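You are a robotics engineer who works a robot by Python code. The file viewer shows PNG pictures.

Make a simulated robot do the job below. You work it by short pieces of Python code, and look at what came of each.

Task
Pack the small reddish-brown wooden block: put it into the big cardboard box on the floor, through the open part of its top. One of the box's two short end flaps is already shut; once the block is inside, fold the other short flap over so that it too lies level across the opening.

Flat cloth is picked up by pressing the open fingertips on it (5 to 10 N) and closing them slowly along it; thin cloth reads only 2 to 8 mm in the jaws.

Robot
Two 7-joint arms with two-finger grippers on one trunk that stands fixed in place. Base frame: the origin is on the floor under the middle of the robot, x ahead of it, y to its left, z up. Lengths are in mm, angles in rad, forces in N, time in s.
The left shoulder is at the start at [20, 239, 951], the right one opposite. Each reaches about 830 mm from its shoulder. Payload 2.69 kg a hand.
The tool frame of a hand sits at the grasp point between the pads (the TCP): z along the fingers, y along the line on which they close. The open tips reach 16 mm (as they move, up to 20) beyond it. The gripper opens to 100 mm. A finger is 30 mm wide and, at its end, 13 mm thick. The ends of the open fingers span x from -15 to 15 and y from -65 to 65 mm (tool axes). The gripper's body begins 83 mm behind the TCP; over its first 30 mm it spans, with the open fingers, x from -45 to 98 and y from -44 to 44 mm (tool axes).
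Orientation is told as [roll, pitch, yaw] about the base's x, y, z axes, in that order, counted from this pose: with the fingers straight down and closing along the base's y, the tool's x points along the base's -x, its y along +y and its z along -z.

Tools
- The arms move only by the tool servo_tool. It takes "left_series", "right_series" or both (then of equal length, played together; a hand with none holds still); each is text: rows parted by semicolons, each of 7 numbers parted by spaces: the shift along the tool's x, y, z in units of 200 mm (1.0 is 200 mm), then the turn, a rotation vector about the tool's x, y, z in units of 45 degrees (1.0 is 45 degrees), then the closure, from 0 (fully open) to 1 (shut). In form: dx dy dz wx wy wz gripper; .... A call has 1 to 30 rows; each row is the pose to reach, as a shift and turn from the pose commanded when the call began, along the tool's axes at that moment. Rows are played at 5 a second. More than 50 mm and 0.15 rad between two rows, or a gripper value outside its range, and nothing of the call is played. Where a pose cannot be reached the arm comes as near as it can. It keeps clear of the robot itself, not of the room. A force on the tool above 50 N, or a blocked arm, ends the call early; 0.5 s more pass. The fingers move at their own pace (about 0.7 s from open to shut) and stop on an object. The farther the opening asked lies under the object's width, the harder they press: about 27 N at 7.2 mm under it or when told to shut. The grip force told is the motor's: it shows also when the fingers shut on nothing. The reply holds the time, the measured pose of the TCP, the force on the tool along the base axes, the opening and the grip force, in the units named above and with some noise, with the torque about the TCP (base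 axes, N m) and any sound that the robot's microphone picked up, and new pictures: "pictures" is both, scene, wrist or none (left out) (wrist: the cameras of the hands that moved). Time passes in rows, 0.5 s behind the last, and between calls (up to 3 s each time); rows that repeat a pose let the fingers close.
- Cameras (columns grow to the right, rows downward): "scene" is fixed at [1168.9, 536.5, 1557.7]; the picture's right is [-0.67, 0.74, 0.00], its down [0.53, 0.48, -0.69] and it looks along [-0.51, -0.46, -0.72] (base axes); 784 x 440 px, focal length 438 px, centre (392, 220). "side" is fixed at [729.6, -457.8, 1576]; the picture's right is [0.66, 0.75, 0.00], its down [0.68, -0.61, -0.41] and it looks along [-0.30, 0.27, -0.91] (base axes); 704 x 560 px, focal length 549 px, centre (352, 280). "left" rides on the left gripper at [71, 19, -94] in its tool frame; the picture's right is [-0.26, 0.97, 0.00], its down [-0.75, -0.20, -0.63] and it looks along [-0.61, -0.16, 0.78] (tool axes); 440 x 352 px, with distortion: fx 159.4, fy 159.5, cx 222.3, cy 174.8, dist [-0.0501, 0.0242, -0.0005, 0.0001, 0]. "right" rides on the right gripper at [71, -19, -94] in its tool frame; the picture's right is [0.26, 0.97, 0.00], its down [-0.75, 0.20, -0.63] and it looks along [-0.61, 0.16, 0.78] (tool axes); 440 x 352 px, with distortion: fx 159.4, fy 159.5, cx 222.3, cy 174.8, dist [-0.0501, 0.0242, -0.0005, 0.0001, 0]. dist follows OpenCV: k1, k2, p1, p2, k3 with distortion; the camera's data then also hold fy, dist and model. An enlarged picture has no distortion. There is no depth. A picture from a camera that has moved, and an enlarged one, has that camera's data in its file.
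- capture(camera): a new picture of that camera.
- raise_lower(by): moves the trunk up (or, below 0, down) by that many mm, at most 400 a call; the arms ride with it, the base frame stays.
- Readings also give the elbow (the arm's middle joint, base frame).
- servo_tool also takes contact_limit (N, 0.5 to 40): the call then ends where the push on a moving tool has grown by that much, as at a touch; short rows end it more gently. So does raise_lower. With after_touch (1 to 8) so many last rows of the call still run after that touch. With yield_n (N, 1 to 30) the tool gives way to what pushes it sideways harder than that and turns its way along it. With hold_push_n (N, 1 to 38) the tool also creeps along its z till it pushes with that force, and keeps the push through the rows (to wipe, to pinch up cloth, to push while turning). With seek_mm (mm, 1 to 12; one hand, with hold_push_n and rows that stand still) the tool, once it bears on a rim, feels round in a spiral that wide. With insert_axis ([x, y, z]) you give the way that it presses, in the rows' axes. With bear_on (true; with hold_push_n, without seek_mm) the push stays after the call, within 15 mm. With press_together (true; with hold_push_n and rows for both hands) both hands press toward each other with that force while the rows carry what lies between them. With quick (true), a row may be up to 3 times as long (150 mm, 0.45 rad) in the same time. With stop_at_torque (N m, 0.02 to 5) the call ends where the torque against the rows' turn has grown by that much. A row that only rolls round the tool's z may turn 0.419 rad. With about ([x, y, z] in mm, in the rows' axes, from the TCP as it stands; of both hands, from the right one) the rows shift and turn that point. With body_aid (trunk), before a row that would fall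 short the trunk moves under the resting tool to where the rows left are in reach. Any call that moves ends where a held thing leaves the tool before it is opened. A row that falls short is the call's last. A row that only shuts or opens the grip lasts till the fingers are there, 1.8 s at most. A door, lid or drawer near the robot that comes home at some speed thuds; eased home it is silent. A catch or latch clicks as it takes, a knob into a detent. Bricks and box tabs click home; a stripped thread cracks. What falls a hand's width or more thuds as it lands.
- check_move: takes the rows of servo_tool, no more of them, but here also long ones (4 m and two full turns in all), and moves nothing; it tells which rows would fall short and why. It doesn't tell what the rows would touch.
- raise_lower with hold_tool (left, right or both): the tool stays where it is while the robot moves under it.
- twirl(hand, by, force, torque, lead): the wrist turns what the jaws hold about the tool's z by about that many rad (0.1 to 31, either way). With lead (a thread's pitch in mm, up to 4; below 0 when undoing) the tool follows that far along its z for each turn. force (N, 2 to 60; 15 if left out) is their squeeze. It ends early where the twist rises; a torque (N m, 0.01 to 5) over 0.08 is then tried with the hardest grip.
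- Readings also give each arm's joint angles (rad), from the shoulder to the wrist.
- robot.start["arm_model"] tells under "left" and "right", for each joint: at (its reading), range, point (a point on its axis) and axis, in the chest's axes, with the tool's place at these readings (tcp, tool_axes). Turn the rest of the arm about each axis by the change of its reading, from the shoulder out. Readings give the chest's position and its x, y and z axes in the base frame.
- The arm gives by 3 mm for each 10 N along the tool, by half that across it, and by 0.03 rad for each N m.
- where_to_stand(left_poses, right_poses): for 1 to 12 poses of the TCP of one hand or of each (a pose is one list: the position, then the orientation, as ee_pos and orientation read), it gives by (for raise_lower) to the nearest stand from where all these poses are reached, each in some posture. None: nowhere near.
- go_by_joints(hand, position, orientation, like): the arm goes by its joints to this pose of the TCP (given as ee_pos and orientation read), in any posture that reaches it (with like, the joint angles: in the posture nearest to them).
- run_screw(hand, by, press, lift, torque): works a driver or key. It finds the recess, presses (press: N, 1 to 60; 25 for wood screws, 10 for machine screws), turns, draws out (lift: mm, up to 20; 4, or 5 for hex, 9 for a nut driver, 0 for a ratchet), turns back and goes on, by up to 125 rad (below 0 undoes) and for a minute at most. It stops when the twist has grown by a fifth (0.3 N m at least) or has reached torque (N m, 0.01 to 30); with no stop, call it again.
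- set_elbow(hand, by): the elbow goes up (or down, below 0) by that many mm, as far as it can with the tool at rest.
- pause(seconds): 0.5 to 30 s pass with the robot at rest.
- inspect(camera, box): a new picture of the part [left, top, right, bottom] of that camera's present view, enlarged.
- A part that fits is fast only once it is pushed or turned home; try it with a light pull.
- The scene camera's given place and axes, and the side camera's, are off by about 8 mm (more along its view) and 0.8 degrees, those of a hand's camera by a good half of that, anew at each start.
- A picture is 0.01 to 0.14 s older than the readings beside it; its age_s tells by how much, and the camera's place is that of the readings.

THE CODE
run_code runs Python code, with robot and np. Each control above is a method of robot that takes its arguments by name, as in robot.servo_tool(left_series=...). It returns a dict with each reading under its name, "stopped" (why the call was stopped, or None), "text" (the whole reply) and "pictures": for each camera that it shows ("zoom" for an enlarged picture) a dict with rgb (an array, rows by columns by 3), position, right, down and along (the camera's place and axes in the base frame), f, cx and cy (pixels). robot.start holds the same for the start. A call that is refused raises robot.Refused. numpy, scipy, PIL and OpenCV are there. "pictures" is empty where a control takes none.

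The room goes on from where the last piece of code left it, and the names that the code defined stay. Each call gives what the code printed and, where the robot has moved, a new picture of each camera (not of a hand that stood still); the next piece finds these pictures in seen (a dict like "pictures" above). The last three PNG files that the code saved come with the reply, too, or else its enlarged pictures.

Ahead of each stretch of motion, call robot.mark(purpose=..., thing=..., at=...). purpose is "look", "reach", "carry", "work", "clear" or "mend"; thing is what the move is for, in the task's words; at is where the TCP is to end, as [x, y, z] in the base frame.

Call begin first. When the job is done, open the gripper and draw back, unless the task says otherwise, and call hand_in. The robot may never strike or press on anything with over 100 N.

Request:
begin()

```text
The code runs in /workdir/runs/start0.
time: 0.0
left_ee_pos: [470.5, 102.6, 897.8]
left_orientation: [0.002, 0.002, 0.001]
left_wrist_force: [0.2, 0.8, -1.1]
left_ft_torque: [-0.02, 0.0, 0.01]
left_finger_gap: 100.1
left_grasp_force: 0.1
left_joint angles: [2.663, -0.082, 0.333, 1.574, -0.099, -1.077, 0.38]
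left_elbow: [191.7, 199.9, 1220.6]
right_ee_pos: [375.7, -255.9, 916.4]
right_orientation: [0.001, 0.017, 0.0]
right_wrist_force: [0.2, 0.0, 0.8]
right_ft_torque: [-0.04, 0.0, 0.03]
right_finger_gap: 100.1
right_grasp_force: 0.0
right_joint angles: [3.0, 0.023, -0.038, 2.005, -0.021, -0.993, -0.03]
right_elbow: [95.3, -246.9, 1268.9]
trunk travel left (down, up): [-177.0, 513.0]
chest position: [16.1, -1.2, 949.9]
chest axes: [[0.9999, -0.0004, -0.0172], [0.0004, 1.0, 0.0], [0.0172, 0.0, 0.9999]]
at 0 s; pictures: scene, right, left, side
```

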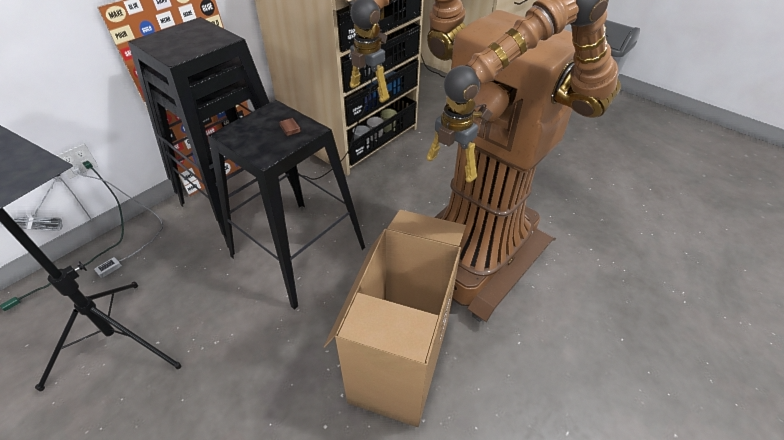

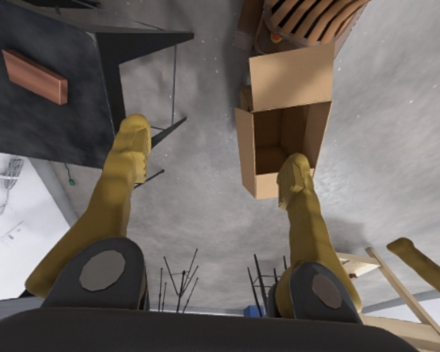

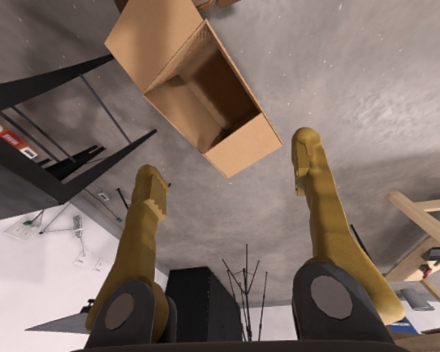

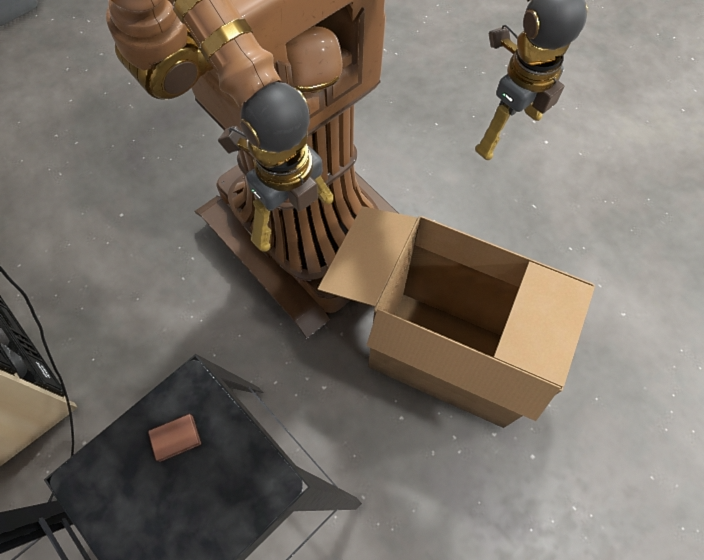

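```python
import numpy as np, cv2
from PIL import Image
print(robot.start.keys())
for k,v in robot.start['pictures'].items():
    print(k,{a:(b if a!='rgb' else b.shape) for a,b in v.items()})
print(robot.start['arm_model'])
Z={}
def zoom(name,cam,box):
    r=robot.inspect(camera=cam,box=box)
    p=r['pictures']['zoom']
    Z[name]=p
    Image.fromarray(p['rgb']).save(name+'.png')
    print(name,{a:(b if a!='rgb' else b.shape) for a,b in p.items()})
zoom('sc_box','scene',[300,190,500,440])
zoom('sd_box','side',[305,180,615,440])
zoom('sd_blk','side',[125,395,225,480])
```

```text
dict_keys(['stopped', 'text', 'time', 'left_ee_pos', 'left_orientation', 'left_wrist_force', 'left_ft_torque', 'left_finger_gap', 'left_grasp_force', 'left_joint angles', 'left_elbow', 'right_ee_pos', 'right_orientation', 'right_wrist_force', 'right_ft_torque', 'right_finger_gap', 'right_grasp_force', 'right_joint angles', 'right_elbow', 'trunk travel left (down, up)', 'chest position', 'chest axes', 'pictures', 'arm_model'])
scene {'position': array([1168.9,  536.5, 1557.7]), 'right': array([-0.6708,  0.7416,  0.    ]), 'down': array([ 0.5348,  0.4837, -0.6928]), 'along': array([-0.5138, -0.4648, -0.7211]), 'f': 438.2, 'cx': 392.0, 'cy': 220.0, 'age_s': 0.109, 'rgb': (440, 784, 3)}
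right {'position': array([ 305.2, -274.7, 1012.1]), 'right': array([-0.2572,  0.9664,  0.0044]), 'down': array([0.7612, 0.1997, 0.617 ]), 'along': array([ 0.5954,  0.1621, -0.7869]), 'f': 159.4, 'cx': 222.3, 'cy': 174.8, 'fy': 159.5, 'dist': array([-0.0501,  0.0242, -0.0005,  0.0001,  0.    ]), 'model': 'radial', 'age_s': 0.015, 'rgb': (352, 440, 3)}
left {'position': array([401.1, 119.6, 990.4]), 'right': array([ 0.2592,  0.9658, -0.0014]), 'down': array([ 0.7519, -0.201 ,  0.6279]), 'along': array([ 0.6061, -0.1638, -0.7783]), 'f': 159.4, 'cx': 222.3, 'cy': 174.8, 'fy': 159.5, 'dist': array([-0.0501,  0.0242, -0.0005,  0.0001,  0.    ]), 'model': 'radial', 'age_s': 0.027, 'rgb': (352, 440, 3)}
side {'position': array([ 729.6, -457.8, 1576. ]), 'right': array([0.6628, 0.7488, 0.    ]), 'down': array([ 0.6842, -0.6056, -0.4063]), 'along': array([-0.3042,  0.2693, -0.9137]), 'f': 549.1, 'cx': 352.0, 'cy': 280.0, 'age_s': 0.088, 'rgb': (560, 704, 3)}
{'left': {'at': [2.6632, -0.08255, 0.33423, 1.57394, -0.10018, -1.07634, 0.38031], 'range': [[-1.15192, 2.96706], [-0.40143, 2.56563], [-2.56563, 2.56563], [0.03491, 2.51327], [-2.86234, 2.86234], [-2.00713, 2.00713], [-3.00197, 3.00197]], 'point': [[3.6, 169.8, 0.5], [3.6, 238.8, 0.5], [46.5, 230.9, 86.8], [171.2, 202.6, 275.1], [263.7, 169.0, 258.8], [432.2, 102.9, 168.3], [434.0, 103.0, 113.3]], 'axis': [[0.0, -1.0, 0.0], [-0.8956, 0.0, 0.4449], [-0.4434, 0.0825, -0.8925], [0.3284, 0.9415, -0.0761], [-0.8326, 0.3266, 0.4474], [-0.3713, -0.9284, -0.0133], [-0.0333, -0.001, 0.9994]], 'slides': [False, False, False, False, False, False, False], 'tcp': [439.0, 103.1, -36.6], 'tool_axes': [[-0.9994, 0.0004, -0.0333], [0.0004, 1.0, 0.001], [0.0333, 0.001, -0.9994]]}, 'right': {'at': [3.00022, 0.02286, -0.03805, 2.00591, -0.02059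, -0.99362, -0.02932], 'range': [[-1.15192, 2.96706], [-0.40143, 2.56563], [-2.56563, 2.56563], [0.03491, 2.51327], [-2.86234, 2.86234], [-2.00713, 2.00713], [-3.00197, 3.00197]], 'point': [[3.6, -169.8, 0.5], [3.6, -238.8, 0.5], [15.6, -241.0, 96.4], [72.8, -247.3, 316.6], [169.2, -250.7, 291.1], [340.6, -255.8, 183.6], [341.5, -255.8, 128.6]], 'axis': [[0.0, -1.0, 0.0], [0.9923, 0.0, -0.1238], [0.1237, -0.0228, 0.9921], [0.0406, 0.999, 0.0179], [0.8469, -0.0249, -0.5312], [-0.0297, -0.9996, -0.0004], [0.0172, -0.0001, -0.9999]], 'slides': [False, False, False, False, False, False, False], 'tcp': [344.1, -255.8, -21.4], 'tool_axes': [[-0.9999, 0.0004, -0.0172], [0.0004, 1.0, -0.0001], [0.0172, -0.0001, -0.9999]]}}
sc_box {'position': array([1168.9,  536.5, 1557.7]), 'right': array([-0.6708,  0.7416,  0.    ]), 'down': array([ 0.5348,  0.4837, -0.6928]), 'along': array([-0.5138, -0.4648, -0.7211]), 'f': 771.2, 'cx': 377.9, 'cy': 52.8, 'age_s': 0.109, 'rgb': (440, 784, 3)}
sd_box {'position': array([ 729.6, -457.8, 1576. ]), 'right': array([0.6628, 0.7488, 0.    ]), 'down': array([ 0.6842, -0.6056, -0.4063]), 'along': array([-0.3042,  0.2693, -0.9137]), 'f': 1182.8, 'cx': 119.4, 'cy': 215.4, 'age_s': 0.088, 'rgb': (560, 704, 3)}
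sd_blk {'position': array([ 729.6, -457.8, 1576. ]), 'right': array([0.6628, 0.7488, 0.    ]), 'down': array([ 0.6842, -0.6056, -0.4063]), 'along': array([-0.3042,  0.2693, -0.9137]), 'f': 3617.9, 'cx': 1518.1, 'cy': -757.6, 'age_s': 0.088, 'rgb': (560, 704, 3)}
at 0 s; pictures: sc_box.png, sd_box.png, sd_blk.png
```

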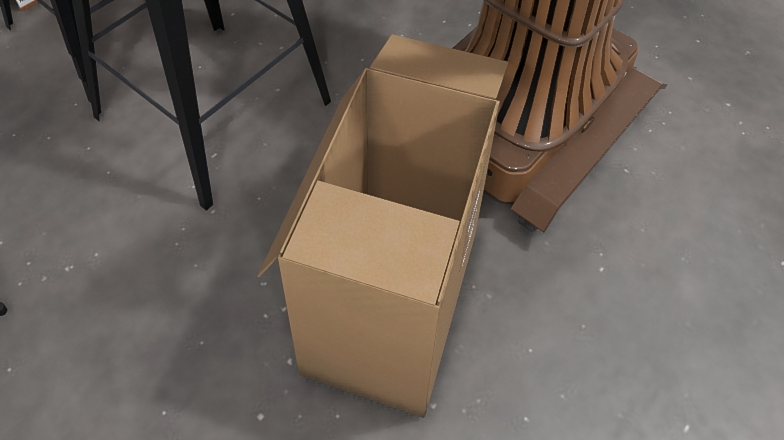

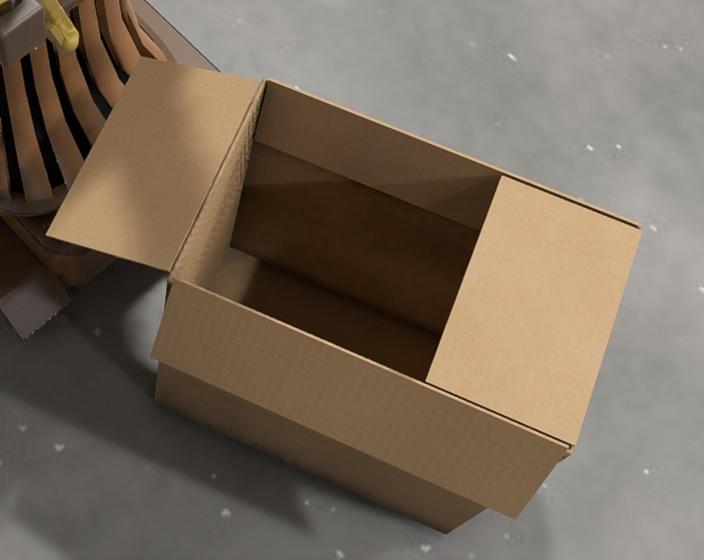

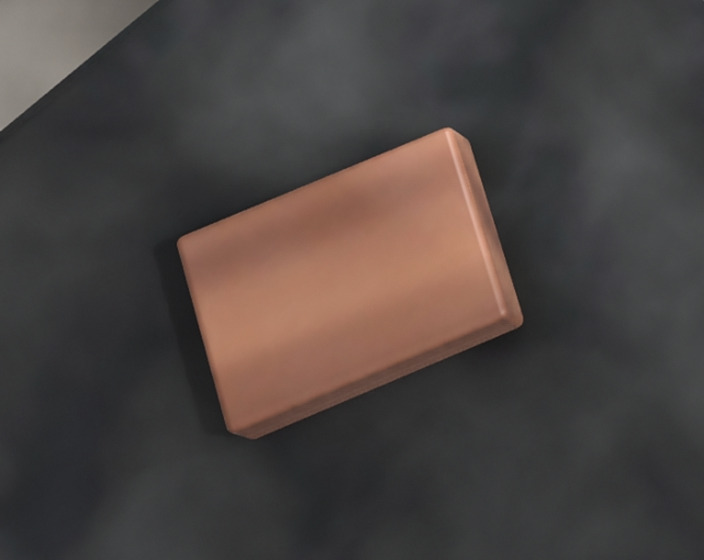

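```python
zoom('sc_blk','scene',[245,100,335,150])
zoom('r_blk','right',[0,20,130,125])
zoom('r_box','right',[210,30,360,210])
```

```text
sc_blk {'position': array([1168.9,  536.5, 1557.7]), 'right': array([-0.6708,  0.7416,  0.    ]), 'down': array([ 0.5348,  0.4837, -0.6928]), 'along': array([-0.5138, -0.4648, -0.7211]), 'f': 3817.0, 'cx': 1280.5, 'cy': 1047.6, 'age_s': 0.109, 'rgb': (440, 784, 3)}
r_blk {'position': array([ 305.2, -274.7, 1012.1]), 'right': array([-0.2572,  0.9664,  0.0044]), 'down': array([0.7612, 0.1997, 0.617 ]), 'along': array([ 0.5954,  0.1621, -0.7869]), 'f': 514.9, 'cx': 731.2, 'cy': 511.1, 'age_s': 0.015, 'rgb': (351, 440, 3)}
r_box {'position': array([ 305.2, -274.7, 1012.1]), 'right': array([-0.2572,  0.9664,  0.0044]), 'down': array([0.7612, 0.1997, 0.617 ]), 'along': array([ 0.5954,  0.1621, -0.7869]), 'f': 303.0, 'cx': 97.7, 'cy': 281.9, 'age_s': 0.015, 'rgb': (351, 440, 3)}
at 0 s; pictures: sc_blk.png, r_blk.png, r_box.png
```

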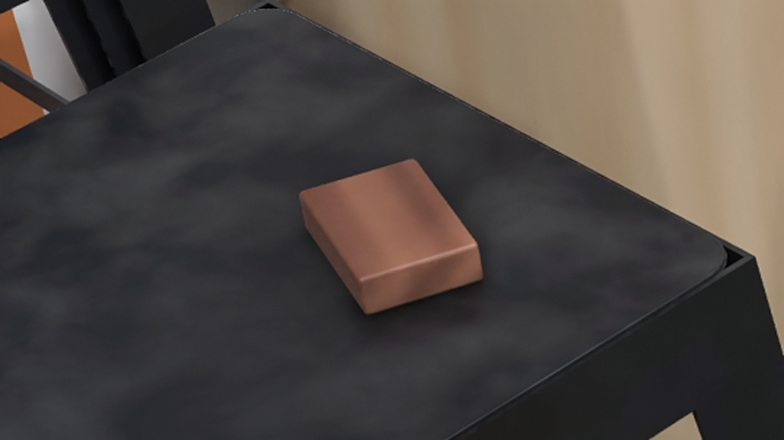

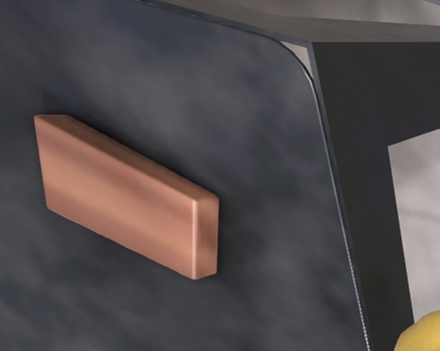

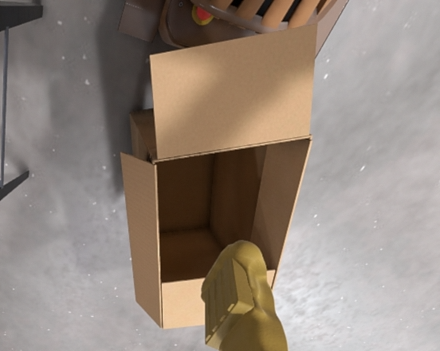

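```python
zoom('sc_stool','scene',[195,85,355,190])
zoom('l_box','left',[90,0,300,190])
zoom('sd_stool','side',[30,340,320,560])
```

```text
sc_stool {'position': array([1168.9,  536.5, 1557.7]), 'right': array([-0.6708,  0.7416,  0.    ]), 'down': array([ 0.5348,  0.4837, -0.6928]), 'along': array([-0.5138, -0.4648, -0.7211]), 'f': 1836.2, 'cx': 882.3, 'cy': 565.7, 'age_s': 0.109, 'rgb': (440, 784, 3)}
l_box {'position': array([401.1, 119.6, 990.4]), 'right': array([ 0.2592,  0.9658, -0.0014]), 'down': array([ 0.7519, -0.201 ,  0.6279]), 'along': array([ 0.6061, -0.1638, -0.7783]), 'f': 287.6, 'cx': 270.9, 'cy': 322.4, 'age_s': 0.027, 'rgb': (351, 440, 3)}
sd_stool {'position': array([ 729.6, -457.8, 1576. ]), 'right': array([0.6628, 0.7488, 0.    ]), 'down': array([ 0.6842, -0.6056, -0.4063]), 'along': array([-0.3042,  0.2693, -0.9137]), 'f': 1333.1, 'cx': 781.7, 'cy': -119.7, 'age_s': 0.088, 'rgb': (560, 704, 3)}
at 0 s; pictures: sc_stool.png, l_box.png, sd_stool.png
```

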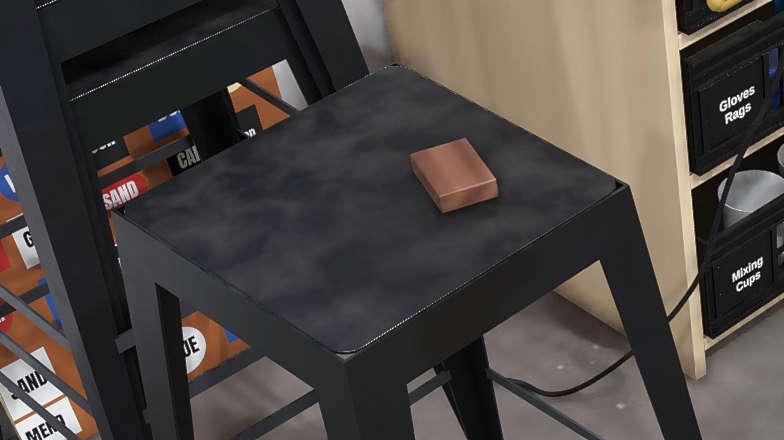

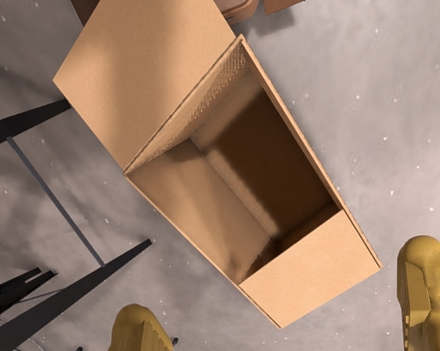

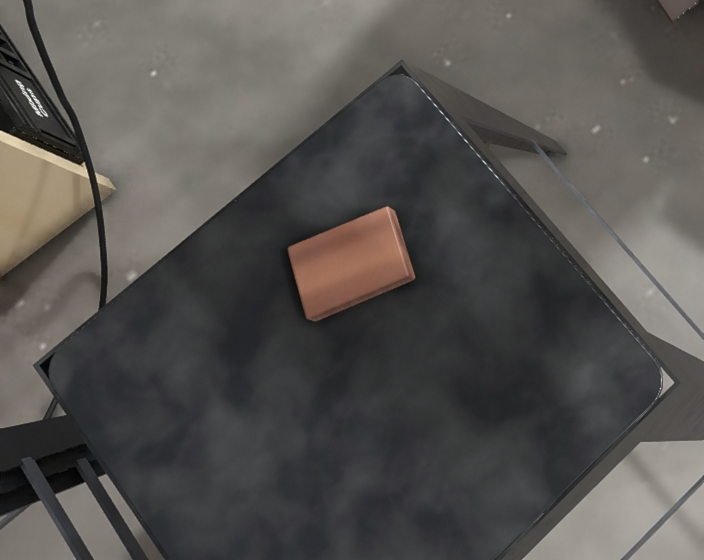

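```python
from scipy.optimize import least_squares
from scipy.spatial.transform import Rotation as Rot
np.set_printoptions(precision=1,suppress=True)
obs={
'A':{'sc_box':(366,69),'sd_box':(171,276),'r_box':(155,162),'l_box':(125,175)},
'B':{'sc_box':(499,101),'sd_box':(267,80),'r_box':(311,137),'l_box':(242,35)},
'C':{'sc_box':(439,306),'sd_box':(641,227),'l_box':(381,267)},
'D':{'sc_box':(279,257),'sd_box':(573,449),'r_box':(162,327),'l_box':(281,328)},
'E':{'sc_box':(392,35),'sd_box':(47,235),'r_box':(150,55),'l_box':(53,79)},
'F':{'sc_box':(507,62),'sd_box':(142,57),'r_box':(317,25)},
'G':{'sc_box':(317,181),'sd_box':(426,380),'l_box':(239,285),'r_box':(161,282)},
'H':{'sc_box':(460,221),'sd_box':(501,176),'l_box':(342,209)},
'D0':{'sc_box':(299,373),'sd_box':(446,534)},
'P1':{'sd_blk':(178,240),'sc_blk':(414,158),'r_blk':(34,115)},
'P2':{'sd_blk':(449,127),'sc_blk':(478,244),'r_blk':(196,198)},
'P3':{'sd_blk':(505,316),'sc_blk':(360,279),'r_blk':(196,279)},
'P4':{'sd_blk':(229,431),'sc_blk':(300,192),'r_blk':(47,207)},
'P2b':{'sd_blk':(469,139),'sc_blk':(483,278),'r_blk':(219,197)},
'P3b':{'sd_blk':(524,322),'sc_blk':(367,315),'r_blk':(217,272)},
'S1':{'sd_stool':(402,61),'sc_stool':(628,184),'r_blk':(313,42)},
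'S2':{'sd_stool':(680,382),'sc_stool':(346,362)},
'S3':{'sd_stool':(34,365),'sc_stool':(394,63)},
}
cams=['sc','sd','r','l']
def camR(p): return np.array([p['right'],p['down'],p['along']])
def proj(p,X,d=np.zeros(6)):
    R=camR(p)@Rot.from_rotvec(d[3:]).as_matrix().T
    q=R@(np.asarray(X,float)-p['position']-d[:3])
    return np.array([p['cx']+p['f']*q[0]/q[2],p['cy']+p['f']*q[1]/q[2]])
def ray(p,uv,d=np.zeros(6)):
    R=camR(p)@Rot.from_rotvec(d[3:]).as_matrix().T
    v=R.T@np.array([(uv[0]-p['cx'])/p['f'],(uv[1]-p['cy'])/p['f'],1]); return p['position']+d[:3],v/np.linalg.norm(v)
def tri(o,DD=None):
    M=np.zeros((3,3));b=np.zeros(3)
    for k,uv in o.items():
        c,v=ray(Z[k],uv,np.zeros(6) if DD is None else DD.get(k.split('_')[0],np.zeros(6))); Pm=np.eye(3)-np.outer(v,v); M+=Pm;b+=Pm@c
    return np.linalg.solve(M,b)
names=list(obs)
X0=np.array([tri(obs[n]) for n in names])
def res(x):
    D=x[:24].reshape(4,6);X=x[24:].reshape(-1,3);r=[]
    for i,c in enumerate(cams):
        s=1 if i<2 else .55
        r+=list(D[i,:3]/(6*s))+list(D[i,3:]/(0.009*s))
    for j,n in enumerate(names):
        for k,uv in obs[n].items():
            sg=3 if k in('sd_blk','sc_blk') else 1.3
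            r+=list((proj(Z[k],X[j],D[cams.index(k.split('_')[0])])-uv)/sg)
    r.append(X[names.index('D0')][2]/2)
    g=lambda n:X[names.index(n)]
    for grp in (['A','B','C','D'],['P1','P2','P3','P4'],['S1','S2','S3']):
        m=np.mean([g(n)[2] for n in grp]); r+=[(g(n)[2]-m)/1.5 for n in grp]
    r+=list((g('D')-g('D0'))[:2]/3)
    return np.array(r)
sol=least_squares(res,np.r_[np.zeros(24),X0.ravel()],x_scale='jac')
DD={c:sol.x[:24].reshape(4,6)[i] for i,c in enumerate(cams)}
PT={n:sol.x[24:].reshape(-1,3)[j] for j,n in enumerate(names)}
print(sol.cost, len(sol.fun))
for c in cams: print(c,DD[c][:3],np.degrees(DD[c][3:]))
for j,n in enumerate(names): print(n,X0[j],PT[n])
for a,b in ['AB','BC','CD','DA','AE','BF','DG','CH',('P1','P2'),('P2','P3'),('P3','P4'),('P4','P1')]:
    v=PT[b]-PT[a];print(a,b,round(np.linalg.norm(v),1),round(np.degrees(np.arctan2(v[1],v[0])),1),round(np.degrees(np.arctan2(v[2],np.hypot(*v[:2]))),1))
```

```text
13.744090586180308 150
sc [-1.9 -1.  -0.7] [ 0.5  0.1 -0.3]
sd [-2.8 -2.6 10.9] [ 0.1  0.2 -0.1]
r [ 3.8  0.2 -1.3] [ 0.1 -0.1 -0. ]
l [-2.4  0.9 -2.8] [0.1 0.2 0.1]
A [ 442.2 -140.3  475.2] [ 437.4 -134.9  474.2]
B [339.2  93.2 474.8] [335.2  99.2 473.4]
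C [722.5 256.3 475.1] [716.6 263.3 473.3]
D [822.6  27.8 474.1] [818.4  31.3 473.6]
E [ 305.7 -194.1  429.3] [ 300.9 -188.6  427.6]
F [212.5  25.6 436.3] [205.5  34.3 430.8]
G [685.4 -28.7 475.4] [680.6 -23.7 475.7]
H [589.5 192.4 477.5] [582.8 199.3 475. ]
D0 [827.   18.2  17.7] [818.1  28.5   0.4]
P1 [ 408.5 -617.5  681. ] [ 402.8 -613.3  679. ]
P2 [ 429.1 -552.9  679.2] [ 423.5 -548.2  678.1]
P3 [ 476.2 -568.4  679.5] [ 470.7 -563.5  678.3]
P4 [ 454.5 -633.2  680.5] [ 448.9 -628.7  678.8]
P2b [ 430.1 -552.2  664.2] [ 424.6 -547.6  663. ]
P3b [ 476.1 -567.9  663.2] [ 470.5 -563.   662.2]
S1 [ 344.2 -487.2  661.8] [ 338.5 -483.   659.1]
S2 [ 649.1 -471.9  673.3] [ 637.8 -471.9  658.5]
S3 [ 373.  -770.6  683.2] [ 349.3 -782.9  658.5]
A B 255.5 113.6 -0.2
B C 415.2 23.3 -0.0
C D 253.4 -66.3 0.1
D A 415.6 -156.4 0.1
A E 153.9 -158.5 -17.6
B F 151.1 -153.4 -16.4
D G 148.4 -158.3 0.8
C H 148.3 -154.4 0.7
P1 P2 68.3 72.4 -0.7
P2 P3 49.6 -18.0 0.2
P3 P4 68.8 -108.5 0.4
P4 P1 48.5 161.5 0.2
at 0 s; pictures: none, as the robot has not moved
```

```python
zoom('sd_rh','side',[190,60,370,270])
zoom('sd_lh','side',[440,0,620,170])
zoom('sc_lh','scene',[390,0,620,195])
```

```text
sd_rh {'position': array([ 729.6, -457.8, 1576. ]), 'right': array([0.7, 0.7, 0. ]), 'down': array([ 0.7, -0.6, -0.4]), 'along': array([-0.3,  0.3, -0.9]), 'f': 1464.4, 'cx': 544.0, 'cy': 586.7, 'age_s': 0.088, 'rgb': (560, 704, 3)}
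sd_lh {'position': array([ 729.6, -457.8, 1576. ]), 'right': array([0.7, 0.7, 0. ]), 'down': array([ 0.7, -0.6, -0.4]), 'along': array([-0.3,  0.3, -0.9]), 'f': 1809.0, 'cx': -234.4, 'cy': 922.4, 'age_s': 0.088, 'rgb': (560, 704, 3)}
sc_lh {'position': array([1168.9,  536.5, 1557.7]), 'right': array([-0.7,  0.7,  0. ]), 'down': array([ 0.5,  0.5, -0.7]), 'along': array([-0.5, -0.5, -0.7]), 'f': 988.7, 'cx': 137.0, 'cy': 496.4, 'age_s': 0.109, 'rgb': (440, 784, 3)}
at 0 s; pictures: sd_rh.png, sd_lh.png, sc_lh.png
```

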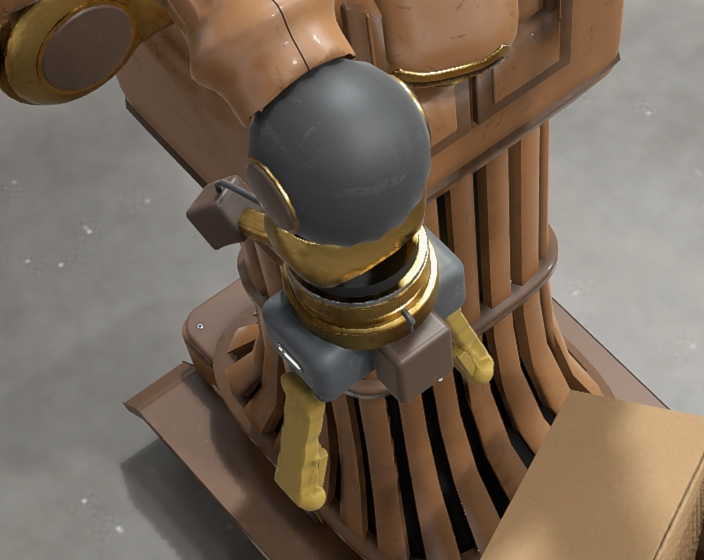

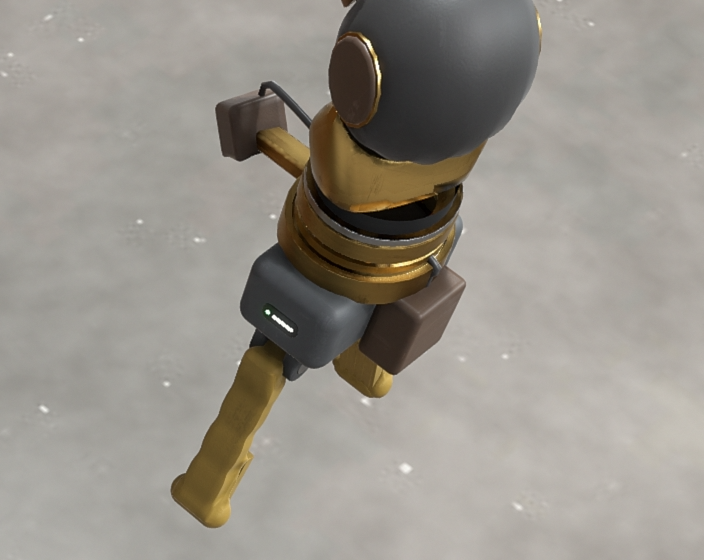

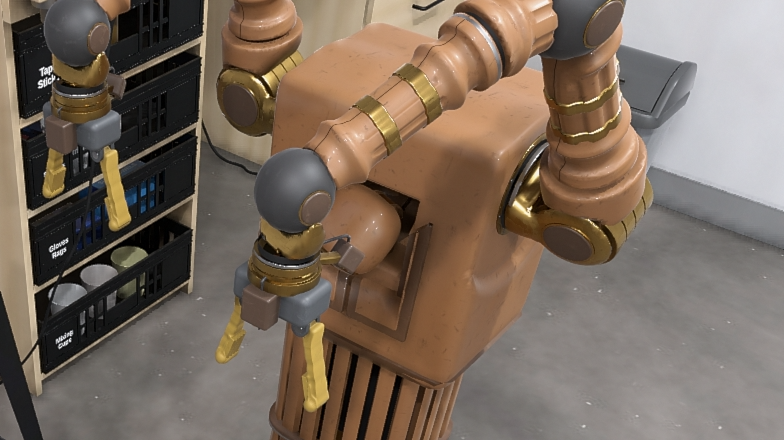

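```python
np.set_printoptions(precision=2,suppress=True,linewidth=160)
yawB=np.radians(23.45)
U=np.array([np.cos(yawB),np.sin(yawB),0]);V=np.array([-np.sin(yawB),np.cos(yawB),0]);W=np.array([0,0,1.])
O=(PT['A']+PT['B'])/2; O[2]=0
Bm=np.array([U,V,W]).T
tob=lambda p:Bm.T@(np.asarray(p)-O)
frb=lambda q:O+Bm@np.asarray(q,float)
for n in 'ABCDEFGH': print(n,tob(PT[n]))
def hit(k,uv,axis,val):
    c,v=ray(Z[k],uv,DD[k.split('_')[0]]); c=tob(c);v=Bm.T@v; return c+v*(val-c[axis])/v[axis]
print('inner flap near corner',hit('sd_box',(254,140),0,5))
print('outer flap corners',hit('sd_box',(151,356),0,3),hit('sd_box',(516,519),0,412),tob(tri({'sd_box':(516,519),'sc_box':(258,277),'r_box':(137,301)},DD)))
print('inner bottom',hit('sd_box',(231,246),0,4), hit('sd_box',(231,246),1,123),hit('sd_box',(440,335),1,123))
AM=robot.start['arm_model']
def fk(hand,q,chest=None,cax=None):
    m=AM[hand]; R=np.eye(3);t=np.zeros(3);pts=[]
    for i in range(7):
        p=np.array(m['point'][i]);a=np.array(m['axis'][i]);a=a/np.linalg.norm(a)
        pts.append(R@p+t)
        Ri=Rot.from_rotvec(a*(q[i]-m['at'][i])).as_matrix()
        t=R@(p-Ri@p)+t;R=R@Ri
    pts.append(R@np.array(m['tcp'])+t)
    Rt=R@np.array(m['tool_axes']).T
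    C=np.array(robot.start['chest axes'] if cax is None else cax).T; c=np.array(robot.start['chest position'] if chest is None else chest)
    return np.array(pts)@C.T+c, C@Rt
R0=np.diag([-1.,1,-1])
def o2R(o): return Rot.from_euler('xyz',o).as_matrix()@R0
def R2o(R): return Rot.from_matrix(R@R0.T).as_euler('xyz')
p,R=fk('right',robot.start['right_joint angles']);print(p,R2o(R))
for z in (300,260,230,200,150,100):
    for u in (90,130):
        P=frb([u,-10,z])
        print(z,u,robot.where_to_stand(right_poses=[list(P)+[0,0,0.8]])['text'][:100].replace('\n',' | '),'  L:',robot.where_to_stand(left_poses=[list(frb([u,20,z]))+[0,0,0.]])['text'][:100].replace('\n',' | '))
```

```text
A [   0.33 -127.73  474.16]
B [ -0.33 127.73 473.38]
C [414.91 126.51 473.3 ]
D [ 415.94 -126.92  473.64]
E [-146.25 -122.68  427.6 ]
F [-145.08  119.8   430.84]
G [ 267.64 -122.51  475.71]
H [266.72 121.02 475.04]
inner flap near corner [  5.   106.6  371.47]
outer flap corners [   3.   -178.12  360.2 ] [ 412.   -178.14  358.28] [ 411.43 -178.48  368.33]
inner bottom [  4.   112.97  38.88] [  1.97 123.    15.15] [318.37 123.    12.25]
[[  19.64 -171.    950.34]
 [  19.61 -240.    950.34]
 [  33.28 -242.22 1046.02]
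 [  94.31 -248.57 1265.2 ]
 [ 190.28 -252.01 1238.11]
 [ 359.89 -257.16 1127.79]
 [ 359.91 -257.18 1072.78]
 [ 360.13 -257.21  922.75]] [-0. -0.  0.]
300 90 by: None   L: by: None
300 130 by: None   L: by: None
260 90 by: None   L: by: None
260 130 by: None   L: by: None
230 90 by: None   L: by: None
230 130 by: None   L: by: None
200 90 by: None   L: by: None
200 130 by: None   L: by: None
150 90 by: None   L: by: None
150 130 by: None   L: by: None
100 90 by: None   L: by: None
100 130 by: None   L: by: None
at 0 s; pictures: scene, side
```

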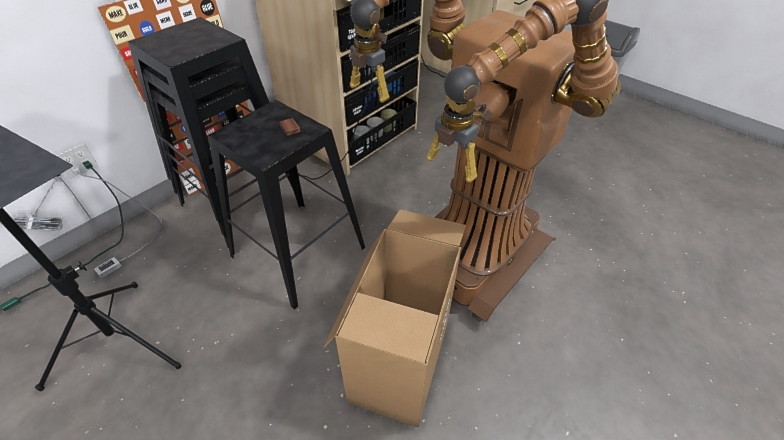

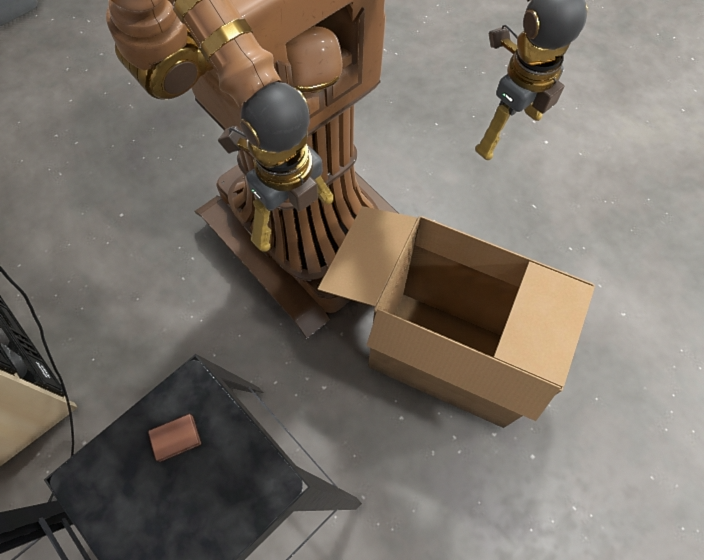

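```python
hob={'rf-':{'sd_rh':(300,495),'sc_lh':(53,191)},'rf+':{'sd_rh':(472,368),'sc_lh':(120,224)},
'lf-':{'sd_lh':(200,505),'sc_lh':(228,355)},'lf+':{'sd_lh':(363,378),'sc_lh':(316,403)},
'rw':{'sd_rh':(339,152),'sc_lh':(77,31)},'lw':{'sd_lh':(436,58),'sc_lh':(295,190)}}
for n,o in hob.items(): print(n,tri(o),tri(o,DD))
print(fk('left',robot.start['left_joint angles'])[0][5:])
r=robot.capture(camera='right');print(r['text'])
for z in (500,450,400,350,320):
    for u in (90,130):
        P=frb([u,-10,z])
        print(z,u,P,robot.where_to_stand(right_poses=[list(P)+[0,0,0.8]])['text'][:100].replace('\n',' | '),'  L:',robot.where_to_stand(left_poses=[list(frb([u,20,z]))+[0,0,0.]])['text'][:100].replace('\n',' | '))
```

```text
rf- [ 385.7  -320.47  915.27] [ 370.35 -317.46  905.44]
rf+ [ 384.72 -204.86  913.33] [ 371.28 -199.3   906.11]
lf- [473.33  36.92 890.26] [464.61  45.57 887.61]
lf+ [473.32 152.34 888.3 ] [465.67 161.57 887.48]
rw [ 387.46 -261.75 1128.67] [ 373.72 -257.5  1123.56]
lw [ 472.84   94.45 1104.89] [ 466.06  103.01 1105.7 ]
[[ 451.38  102.09 1110.68]
 [ 452.17  102.16 1055.65]
 [ 454.42  102.17  905.68]]
taken
500 90 [472.84   8.8  500.  ] by: -100.0   L: by: -100.0
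500 130 [509.54  24.72 500.  ] by: -100.0   L: by: -100.0
450 90 [472.84   8.8  450.  ] by: -100.0   L: by: -100.0
450 130 [509.54  24.72 450.  ] by: -100.0   L: by: -100.0
400 90 [472.84   8.8  400.  ] by: -100.0   L: by: -100.0
400 130 [509.54  24.72 400.  ] by: None   L: by: -100.0
350 90 [472.84   8.8  350.  ] by: None   L: by: -100.0
350 130 [509.54  24.72 350.  ] by: None   L: by: None
320 90 [472.84   8.8  320.  ] by: None   L: by: -100.0
320 130 [509.54  24.72 320.  ] by: None   L: by: None
at 0 s; pictures: scene, side
```

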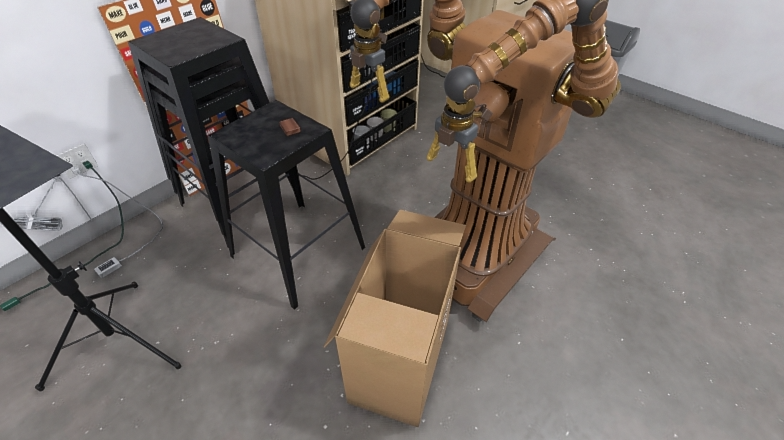

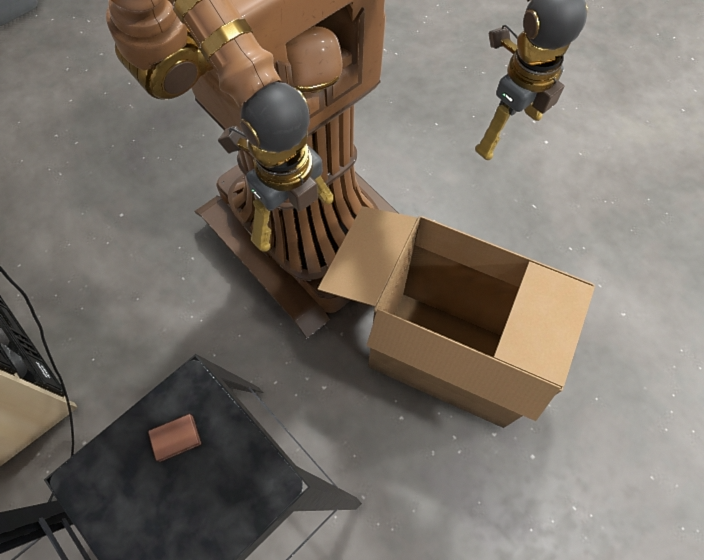

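```python
print('chest lower-left front corner',tri({'sd_rh':(621,55),'sc_lh':(440,386)},DD))
print('bulge',tri({'sd_rh':(455,10),'sc_lh':(365,230)},DD))
from scipy.interpolate import CubicSpline, PchipInterpolator
from scipy.spatial.transform import RotationSpline, Slerp
last=robot.start
def pose(hand,r=None):
    r=r or last
    return np.array(r[hand+'_ee_pos'],float),o2R(r[hand+'_orientation'])
def rows(p0,Rr,seq):
    out=[]
    for p,R,g in seq:
        d=Rr.T@(np.asarray(p)-p0)/200; w=Rot.from_matrix(Rr.T@R).as_rotvec()/(np.pi/4)
        out.append(' '.join('%.5f'%x for x in list(d)+list(w)+[g]))
    return '; '.join(out)
def path(wps,n=None,dmax=38,amax=0.12,ramp=0.25):
    P=np.array([w[0] for w in wps],float);Rs=Rot.from_matrix(np.array([w[1] for w in wps]));G=np.array([w[2] for w in wps],float)
    seg=[max(np.linalg.norm(P[i+1]-P[i])/dmax,(Rs[i].inv()*Rs[i+1]).magnitude()/amax,1e-3) for i in range(len(P)-1)]
    s=np.r_[0,np.cumsum(seg)]
    if n is None: n=int(np.ceil(s[-1]/(1-ramp)))
    t=np.linspace(0,1,2001);vel=np.minimum(1,np.minimum(t,1-t)/ramp+0.05);c=np.cumsum(vel);c=(c-c[0])/(c[-1]-c[0])
    ss=np.clip(np.interp(np.arange(1,n+1)/n,t,c)*s[-1],0,s[-1])
    f=PchipInterpolator(s,P) if len(P)>2 else (lambda x:P[0]+(P[1]-P[0])*x/s[-1])
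    sl=Slerp(s,Rs)
    return [(f(x),sl(x).as_matrix(),float(np.interp(x,s,G))) for x in ss]
def steps(p0,Rr,seq):
    a=[(p0,Rr,0)]+seq
    return len(seq),max(np.linalg.norm(a[i+1][0]-a[i][0]) for i in range(len(seq))),max(Rot.from_matrix(a[i][1].T@a[i+1][1]).magnitude() for i in range(len(seq)))
blk=np.mean([PT[n] for n in('P1','P2','P3','P4')],0);print(blk)
pr,Rr=pose('right');pl,Rl=pose('left')
Rg=o2R([0,0,np.radians(72)])
sr=path([(pr,Rr,0),([blk[0]+2,blk[1],922],Rg,0)])
sl_=path([(pl,Rl,0),([420,300,905],Rl,0)],n=len(sr))
print(steps(pr,Rr,sr),steps(pl,Rl,sl_))
print(robot.check_move(right_series=rows(pr,Rr,sr),left_series=rows(pl,Rl,sl_))['text'])
```

```text
chest lower-left front corner [120.03 158.71 695.66]
bulge [118.21  -3.28 858.76]
[ 436.49 -588.44  678.55]
(14, np.float64(31.220098525887693), 0.1159225499252156) (14, np.float64(18.806355680680145), 1.112051734774112e-19)
every row is in reach
at 0 s; pictures: scene, side
```

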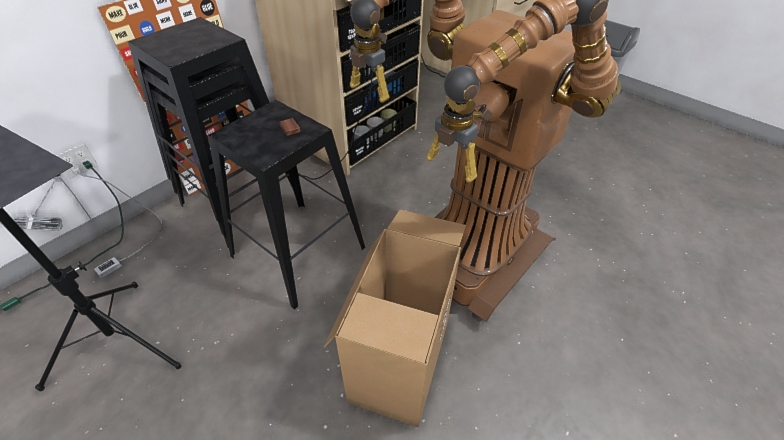

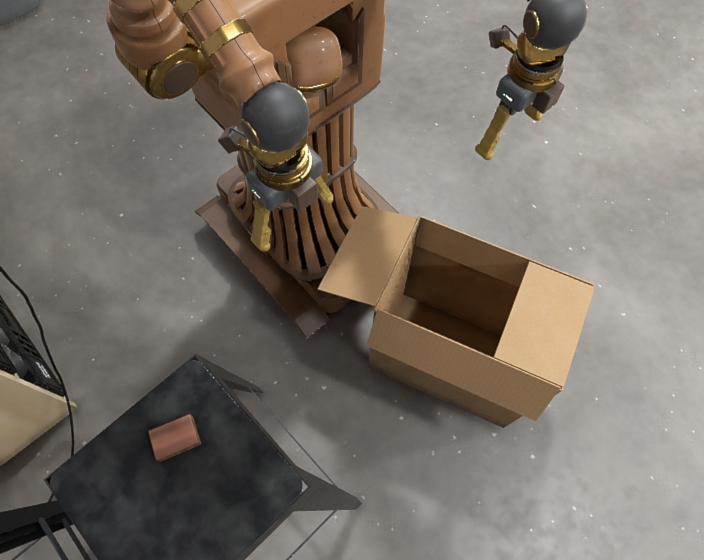

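```python
robot.mark(purpose='reach',thing='small reddish-brown wooden block',at=[436.5,-588.4,682])
sr=path([(pr,Rr,0),([blk[0]+2,blk[1],922],Rg,0.18)])
last=robot.servo_tool(right_series=rows(pr,Rr,sr),left_series=rows(pl,Rl,sl_));print(last['text'])
dn=last['trunk travel left (down, up)'][0]
if last['stopped'] is None and last['right_ee_pos'][2]+dn>715:
    last=robot.raise_lower(by=dn);print(last['text'])
```

```text
time: 4.0
left_ee_pos: [417.5, 300.6, 905.1]
left_orientation: [0.0, 0.002, 0.001]
left_wrist_force: [0.0, 0.6, -0.3]
left_ft_torque: [0.02, -0.02, -0.01]
left_finger_gap: 100.1
left_grasp_force: 0.1
left_joint angles: [2.882, 0.257, 0.019, 1.859, -0.298, -1.023, 0.105]
left_elbow: [126.2, 317.7, 1242.2]
right_ee_pos: [438.4, -587.1, 923.6]
right_orientation: [-0.001, -0.002, 1.253]
right_wrist_force: [0.1, -0.1, 0.0]
right_ft_torque: [-0.03, -0.01, 0.01]
right_finger_gap: 83.0
right_grasp_force: 0.1
right_joint angles: [2.697, 0.75, -0.089, 1.094, -0.609, -1.426, -1.637]
right_elbow: [144.4, -458.6, 1146.5]
left joints allow a turn about the tool's z of: [3.665, -2.793]
right joints allow a turn about the tool's z of: [5.411, -1.396]
trunk travel left (down, up): [-177.0, 513.0]
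chest position: [16.1, -1.2, 949.9]
chest axes: [[0.9999, -0.0001, -0.0172], [0.0001, 1.0, 0.0], [0.0172, 0.0, 0.9999]]
time: 6.9
left_ee_pos: [417.4, 300.2, 729.0]
left_orientation: [0.002, 0.002, -0.001]
left_wrist_force: [-0.6, -0.9, 0.3]
left_ft_torque: [0.0, 0.02, 0.0]
left_finger_gap: 100.1
left_grasp_force: 0.1
left_joint angles: [2.875, 0.267, 0.03, 1.85, -0.311, -1.028, 0.117]
left_elbow: [132.3, 324.0, 1066.9]
right_ee_pos: [438.0, -587.2, 745.9]
right_orientation: [-0.001, -0.002, 1.253]
right_wrist_force: [-0.1, 0.4, -0.2]
right_ft_torque: [0.01, -0.02, -0.02]
right_finger_gap: 83.0
right_grasp_force: 0.0
right_joint angles: [2.681, 0.754, -0.068, 1.079, -0.62, -1.435, -1.634]
right_elbow: [148.7, -459.6, 970.3]
trunk travel left (down, up): [0.0, 690.0]
chest position: [12.4, -0.2, 773.9]
chest axes: [[0.9999, 0.0, -0.0172], [0.0, 1.0, 0.0001], [0.0172, -0.0001, 0.9999]]
at 7 s; pictures: scene, right, left, side
```

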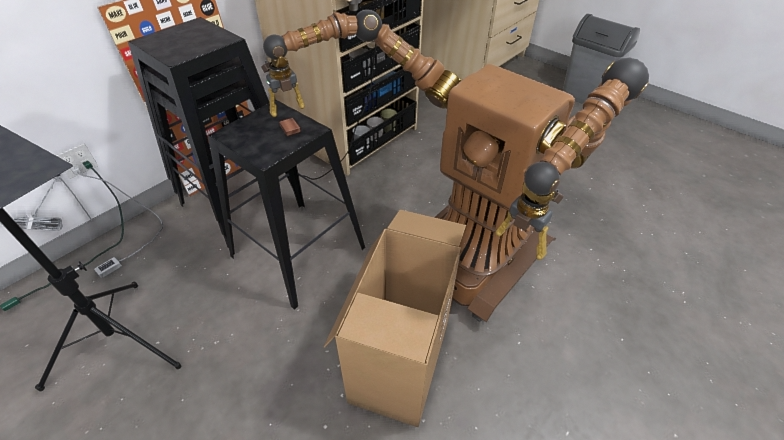

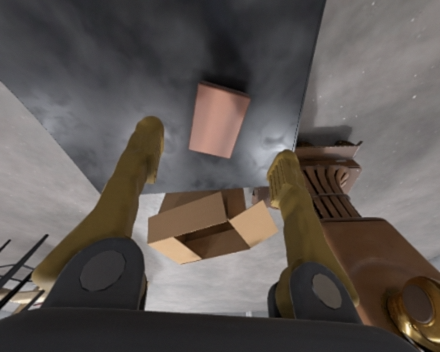

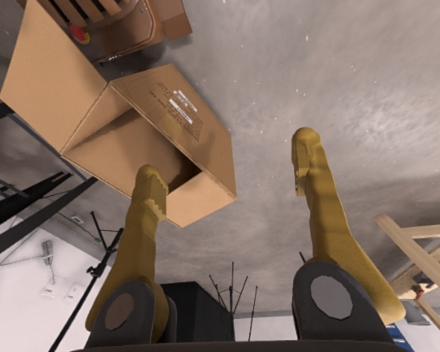

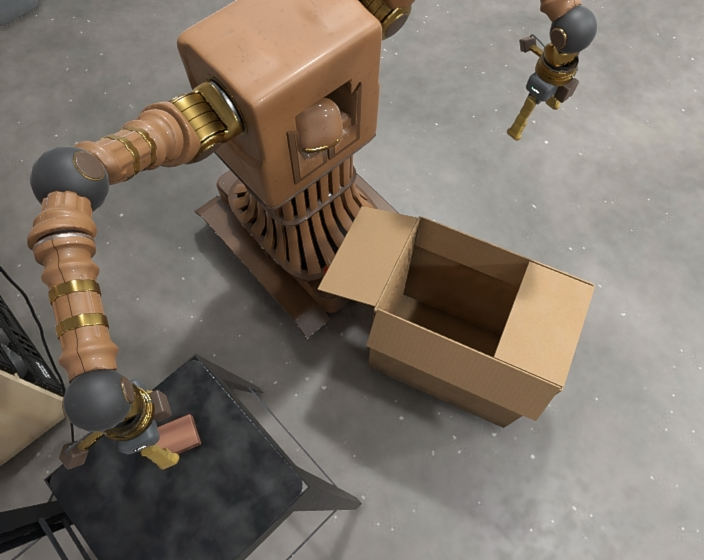

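```python
zoom('r_blk2','right',[160,70,280,166])
zoom('r_box2','right',[140,165,290,285])
zoom('l_box2','left',[0,0,260,235])
for n in('P1','P2','P3','P4'): print(n,proj(Z['r_blk2'],PT[n]))
for n in 'ABCDEF': print(n,proj(Z['r_box2'],PT[n]),proj(Z['l_box2'],PT[n]))
```

```text
r_blk2 {'position': array([ 432.5, -660.4,  840.7]), 'right': array([-1.  ,  0.06, -0.  ]), 'down': array([0.04, 0.78, 0.63]), 'along': array([ 0.04,  0.63, -0.78]), 'f': 569.8, 'cx': 228.3, 'cy': 382.1, 'age_s': 0.033, 'rgb': (351, 440, 3)}
r_box2 {'position': array([ 432.5, -660.4,  840.7]), 'right': array([-1.  ,  0.06, -0.  ]), 'down': array([0.04, 0.78, 0.63]), 'along': array([ 0.04,  0.63, -0.78]), 'f': 454.7, 'cx': 241.5, 'cy': 28.1, 'age_s': 0.033, 'rgb': (351, 440, 3)}
l_box2 {'position': array([348.2, 318.3, 823.7]), 'right': array([0.26, 0.97, 0.  ]), 'down': array([ 0.75, -0.2 ,  0.63]), 'along': array([ 0.61, -0.16, -0.78]), 'f': 232.8, 'cx': 334.8, 'cy': 260.9, 'age_s': 0.045, 'rgb': (351, 440, 3)}
P1 [348.46 136.37]
P2 [273.38 336.73]
P3 [130.25 305.36]
P4 [172.53  83.81]
A [260.3  159.19] [ 93.98 226.34]
B [325.87 240.22] [168.37 118.03]
C [121.81 286.45] [354.68 292.51]
D [ 27.48 227.83] [275.38 335.15]
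E [359.32 102.69] [ 12.9  145.25]
F [403.9  193.39] [62.23  2.42]
at 7 s; pictures: r_blk2.png, r_box2.png, l_box2.png
```

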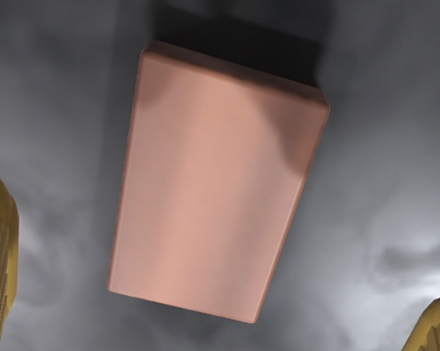

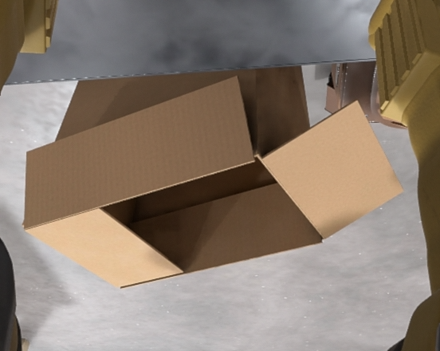

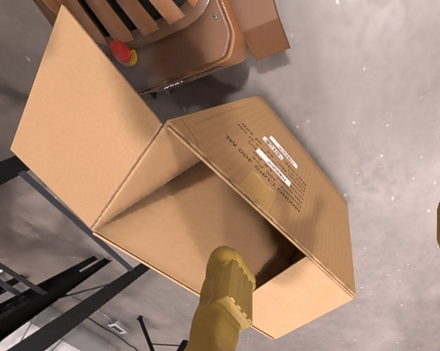

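```python
def camD(p,d):
    R=camR(p); return Rot.from_rotvec(d[3:]).as_matrix()@R, p['position']+R.T@d[:3]
def proj(p,X,d=np.zeros(6)):
    R,c=camD(p,d);q=R@(np.asarray(X,float)-c)
    return np.array([p['cx']+p['f']*q[0]/q[2],p['cy']+p['f']*q[1]/q[2]])
def ray(p,uv,d=np.zeros(6)):
    R,c=camD(p,d)
    v=R.T@np.array([(uv[0]-p['cx'])/p['f'],(uv[1]-p['cy'])/p['f'],1]); return c,v/np.linalg.norm(v)
for n,uv in {'P1':(329,108),'P2':(256,323),'P3':(108,290),'P4':(142,52)}.items(): obs[n]['r_blk2']=uv
for n,uv in {'A':(256,158),'B':(323,241),'C':(120,287),'D':(24,227),'E':(357,100),'F':(403,191),'G':(102,208),'H':(183,272)}.items(): obs[n]['r_box2']=uv
for n,uv in {'A':(92,231),'B':(166,122),'C':(356,294),'D':(274,339),'E':(11,150),'F':(62,5)}.items(): obs[n]['l_box2']=uv
obs['P1b']={'r_blk2':(321,90)};obs['P4b']={'r_blk2':(154,39),'sd_blk':(251,439),'sc_blk':(305,225)}
del obs['P1b']
names=list(obs);X0=np.array([tri(obs[n]) for n in names])
known=[((379.2,-256,1121.4),hob['rw']),((470.9,102.2,1102.8),hob['lw'])]
def res2(x):
    r=list(res(x));D=x[:24].reshape(4,6)
    for X,o in known:
        for k,uv in o.items(): r+=list((proj(Z[k],X,D[cams.index(k.split('_')[0])])-uv)/5)
    return np.array(r)
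sol=least_squares(res2,np.r_[np.zeros(24),X0.ravel()],x_scale='jac')
DD={c:sol.x[:24].reshape(4,6)[i] for i,c in enumerate(cams)}
PT={n:sol.x[24:].reshape(-1,3)[j] for j,n in enumerate(names)}
print(sol.cost, len(sol.fun))
for c in cams: print(c,DD[c][:3],np.degrees(DD[c][3:]))
for j,n in enumerate(names): print(n,X0[j],PT[n])
blk=np.mean([PT[n] for n in('P1','P2','P3','P4')],0);print(blk)
v=PT['P2']-PT['P1']+PT['P3']-PT['P4'];print(np.degrees(np.arctan2(v[1],v[0])))
print(fk('right',last['right_joint angles'],last['chest position'],last['chest axes'])[0])
```

```text
27.481589413035756 200
sc [0.21 0.15 3.95] [ 0.28 -0.48  0.19]
sd [ 0.96 -0.91 -6.69] [-0.34  0.11  0.04]
r [1.62 6.25 8.62] [-0.08  0.05  0.04]
l [ 0.16 -2.87  4.16] [-0.17 -0.21 -0.07]
A [ 442.58 -140.51  476.5 ] [ 441.42 -133.69  474.47]
B [339.39  93.54 475.65] [338.89  99.26 474.02]
C [721.79 259.19 474.2 ] [718.12 264.4  473.07]
D [822.62  27.21 476.06] [820.15  32.41 473.68]
E [ 305.5  -194.51  429.34] [ 305.2  -187.37  427.09]
F [209.01  27.83 430.7 ] [208.52  35.54 428.28]
G [684.37 -28.33 476.1 ] [682.3  -22.09 474.91]
H [589.01 192.48 478.42] [585.52 199.45 475.96]
D0 [826.99  18.22  17.73] [819.81  30.39   0.42]
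P1 [ 408.18 -619.16  679.41] [ 407.89 -610.99  677.84]
P2 [ 429.04 -553.56  678.46] [ 428.55 -545.53  677.28]
P3 [ 476.32 -569.04  678.85] [ 475.6  -560.73  677.41]
P4 [ 454.63 -634.63  679.36] [ 454.32 -626.37  677.83]
P2b [ 430.06 -552.24  664.21] [ 429.48 -545.15  661.76]
P3b [ 476.14 -567.92  663.16] [ 475.38 -560.45  661.02]
S1 [ 344.19 -487.17  661.83] [ 343.36 -480.81  657.67]
S2 [ 649.14 -471.93  673.31] [ 641.78 -469.3   657.2 ]
S3 [ 373.   -770.62  683.2 ] [ 354.86 -780.03  656.97]
P4b [ 458.36 -633.41  669.52] [ 453.42 -626.66  660.28]
[ 441.59 -585.91  677.59]
72.25491681854584
[[  16.01 -170.    774.32]
 [  16.01 -239.    774.31]
 [  47.36 -305.18  837.43]
 [ 146.25 -461.15  970.46]
 [ 230.41 -513.25  982.97]
 [ 417.12 -587.56  958.83]
 [ 418.03 -587.57  903.82]
 [ 420.6  -587.63  753.82]]
at 7 s; pictures: none, as the robot has not moved
```

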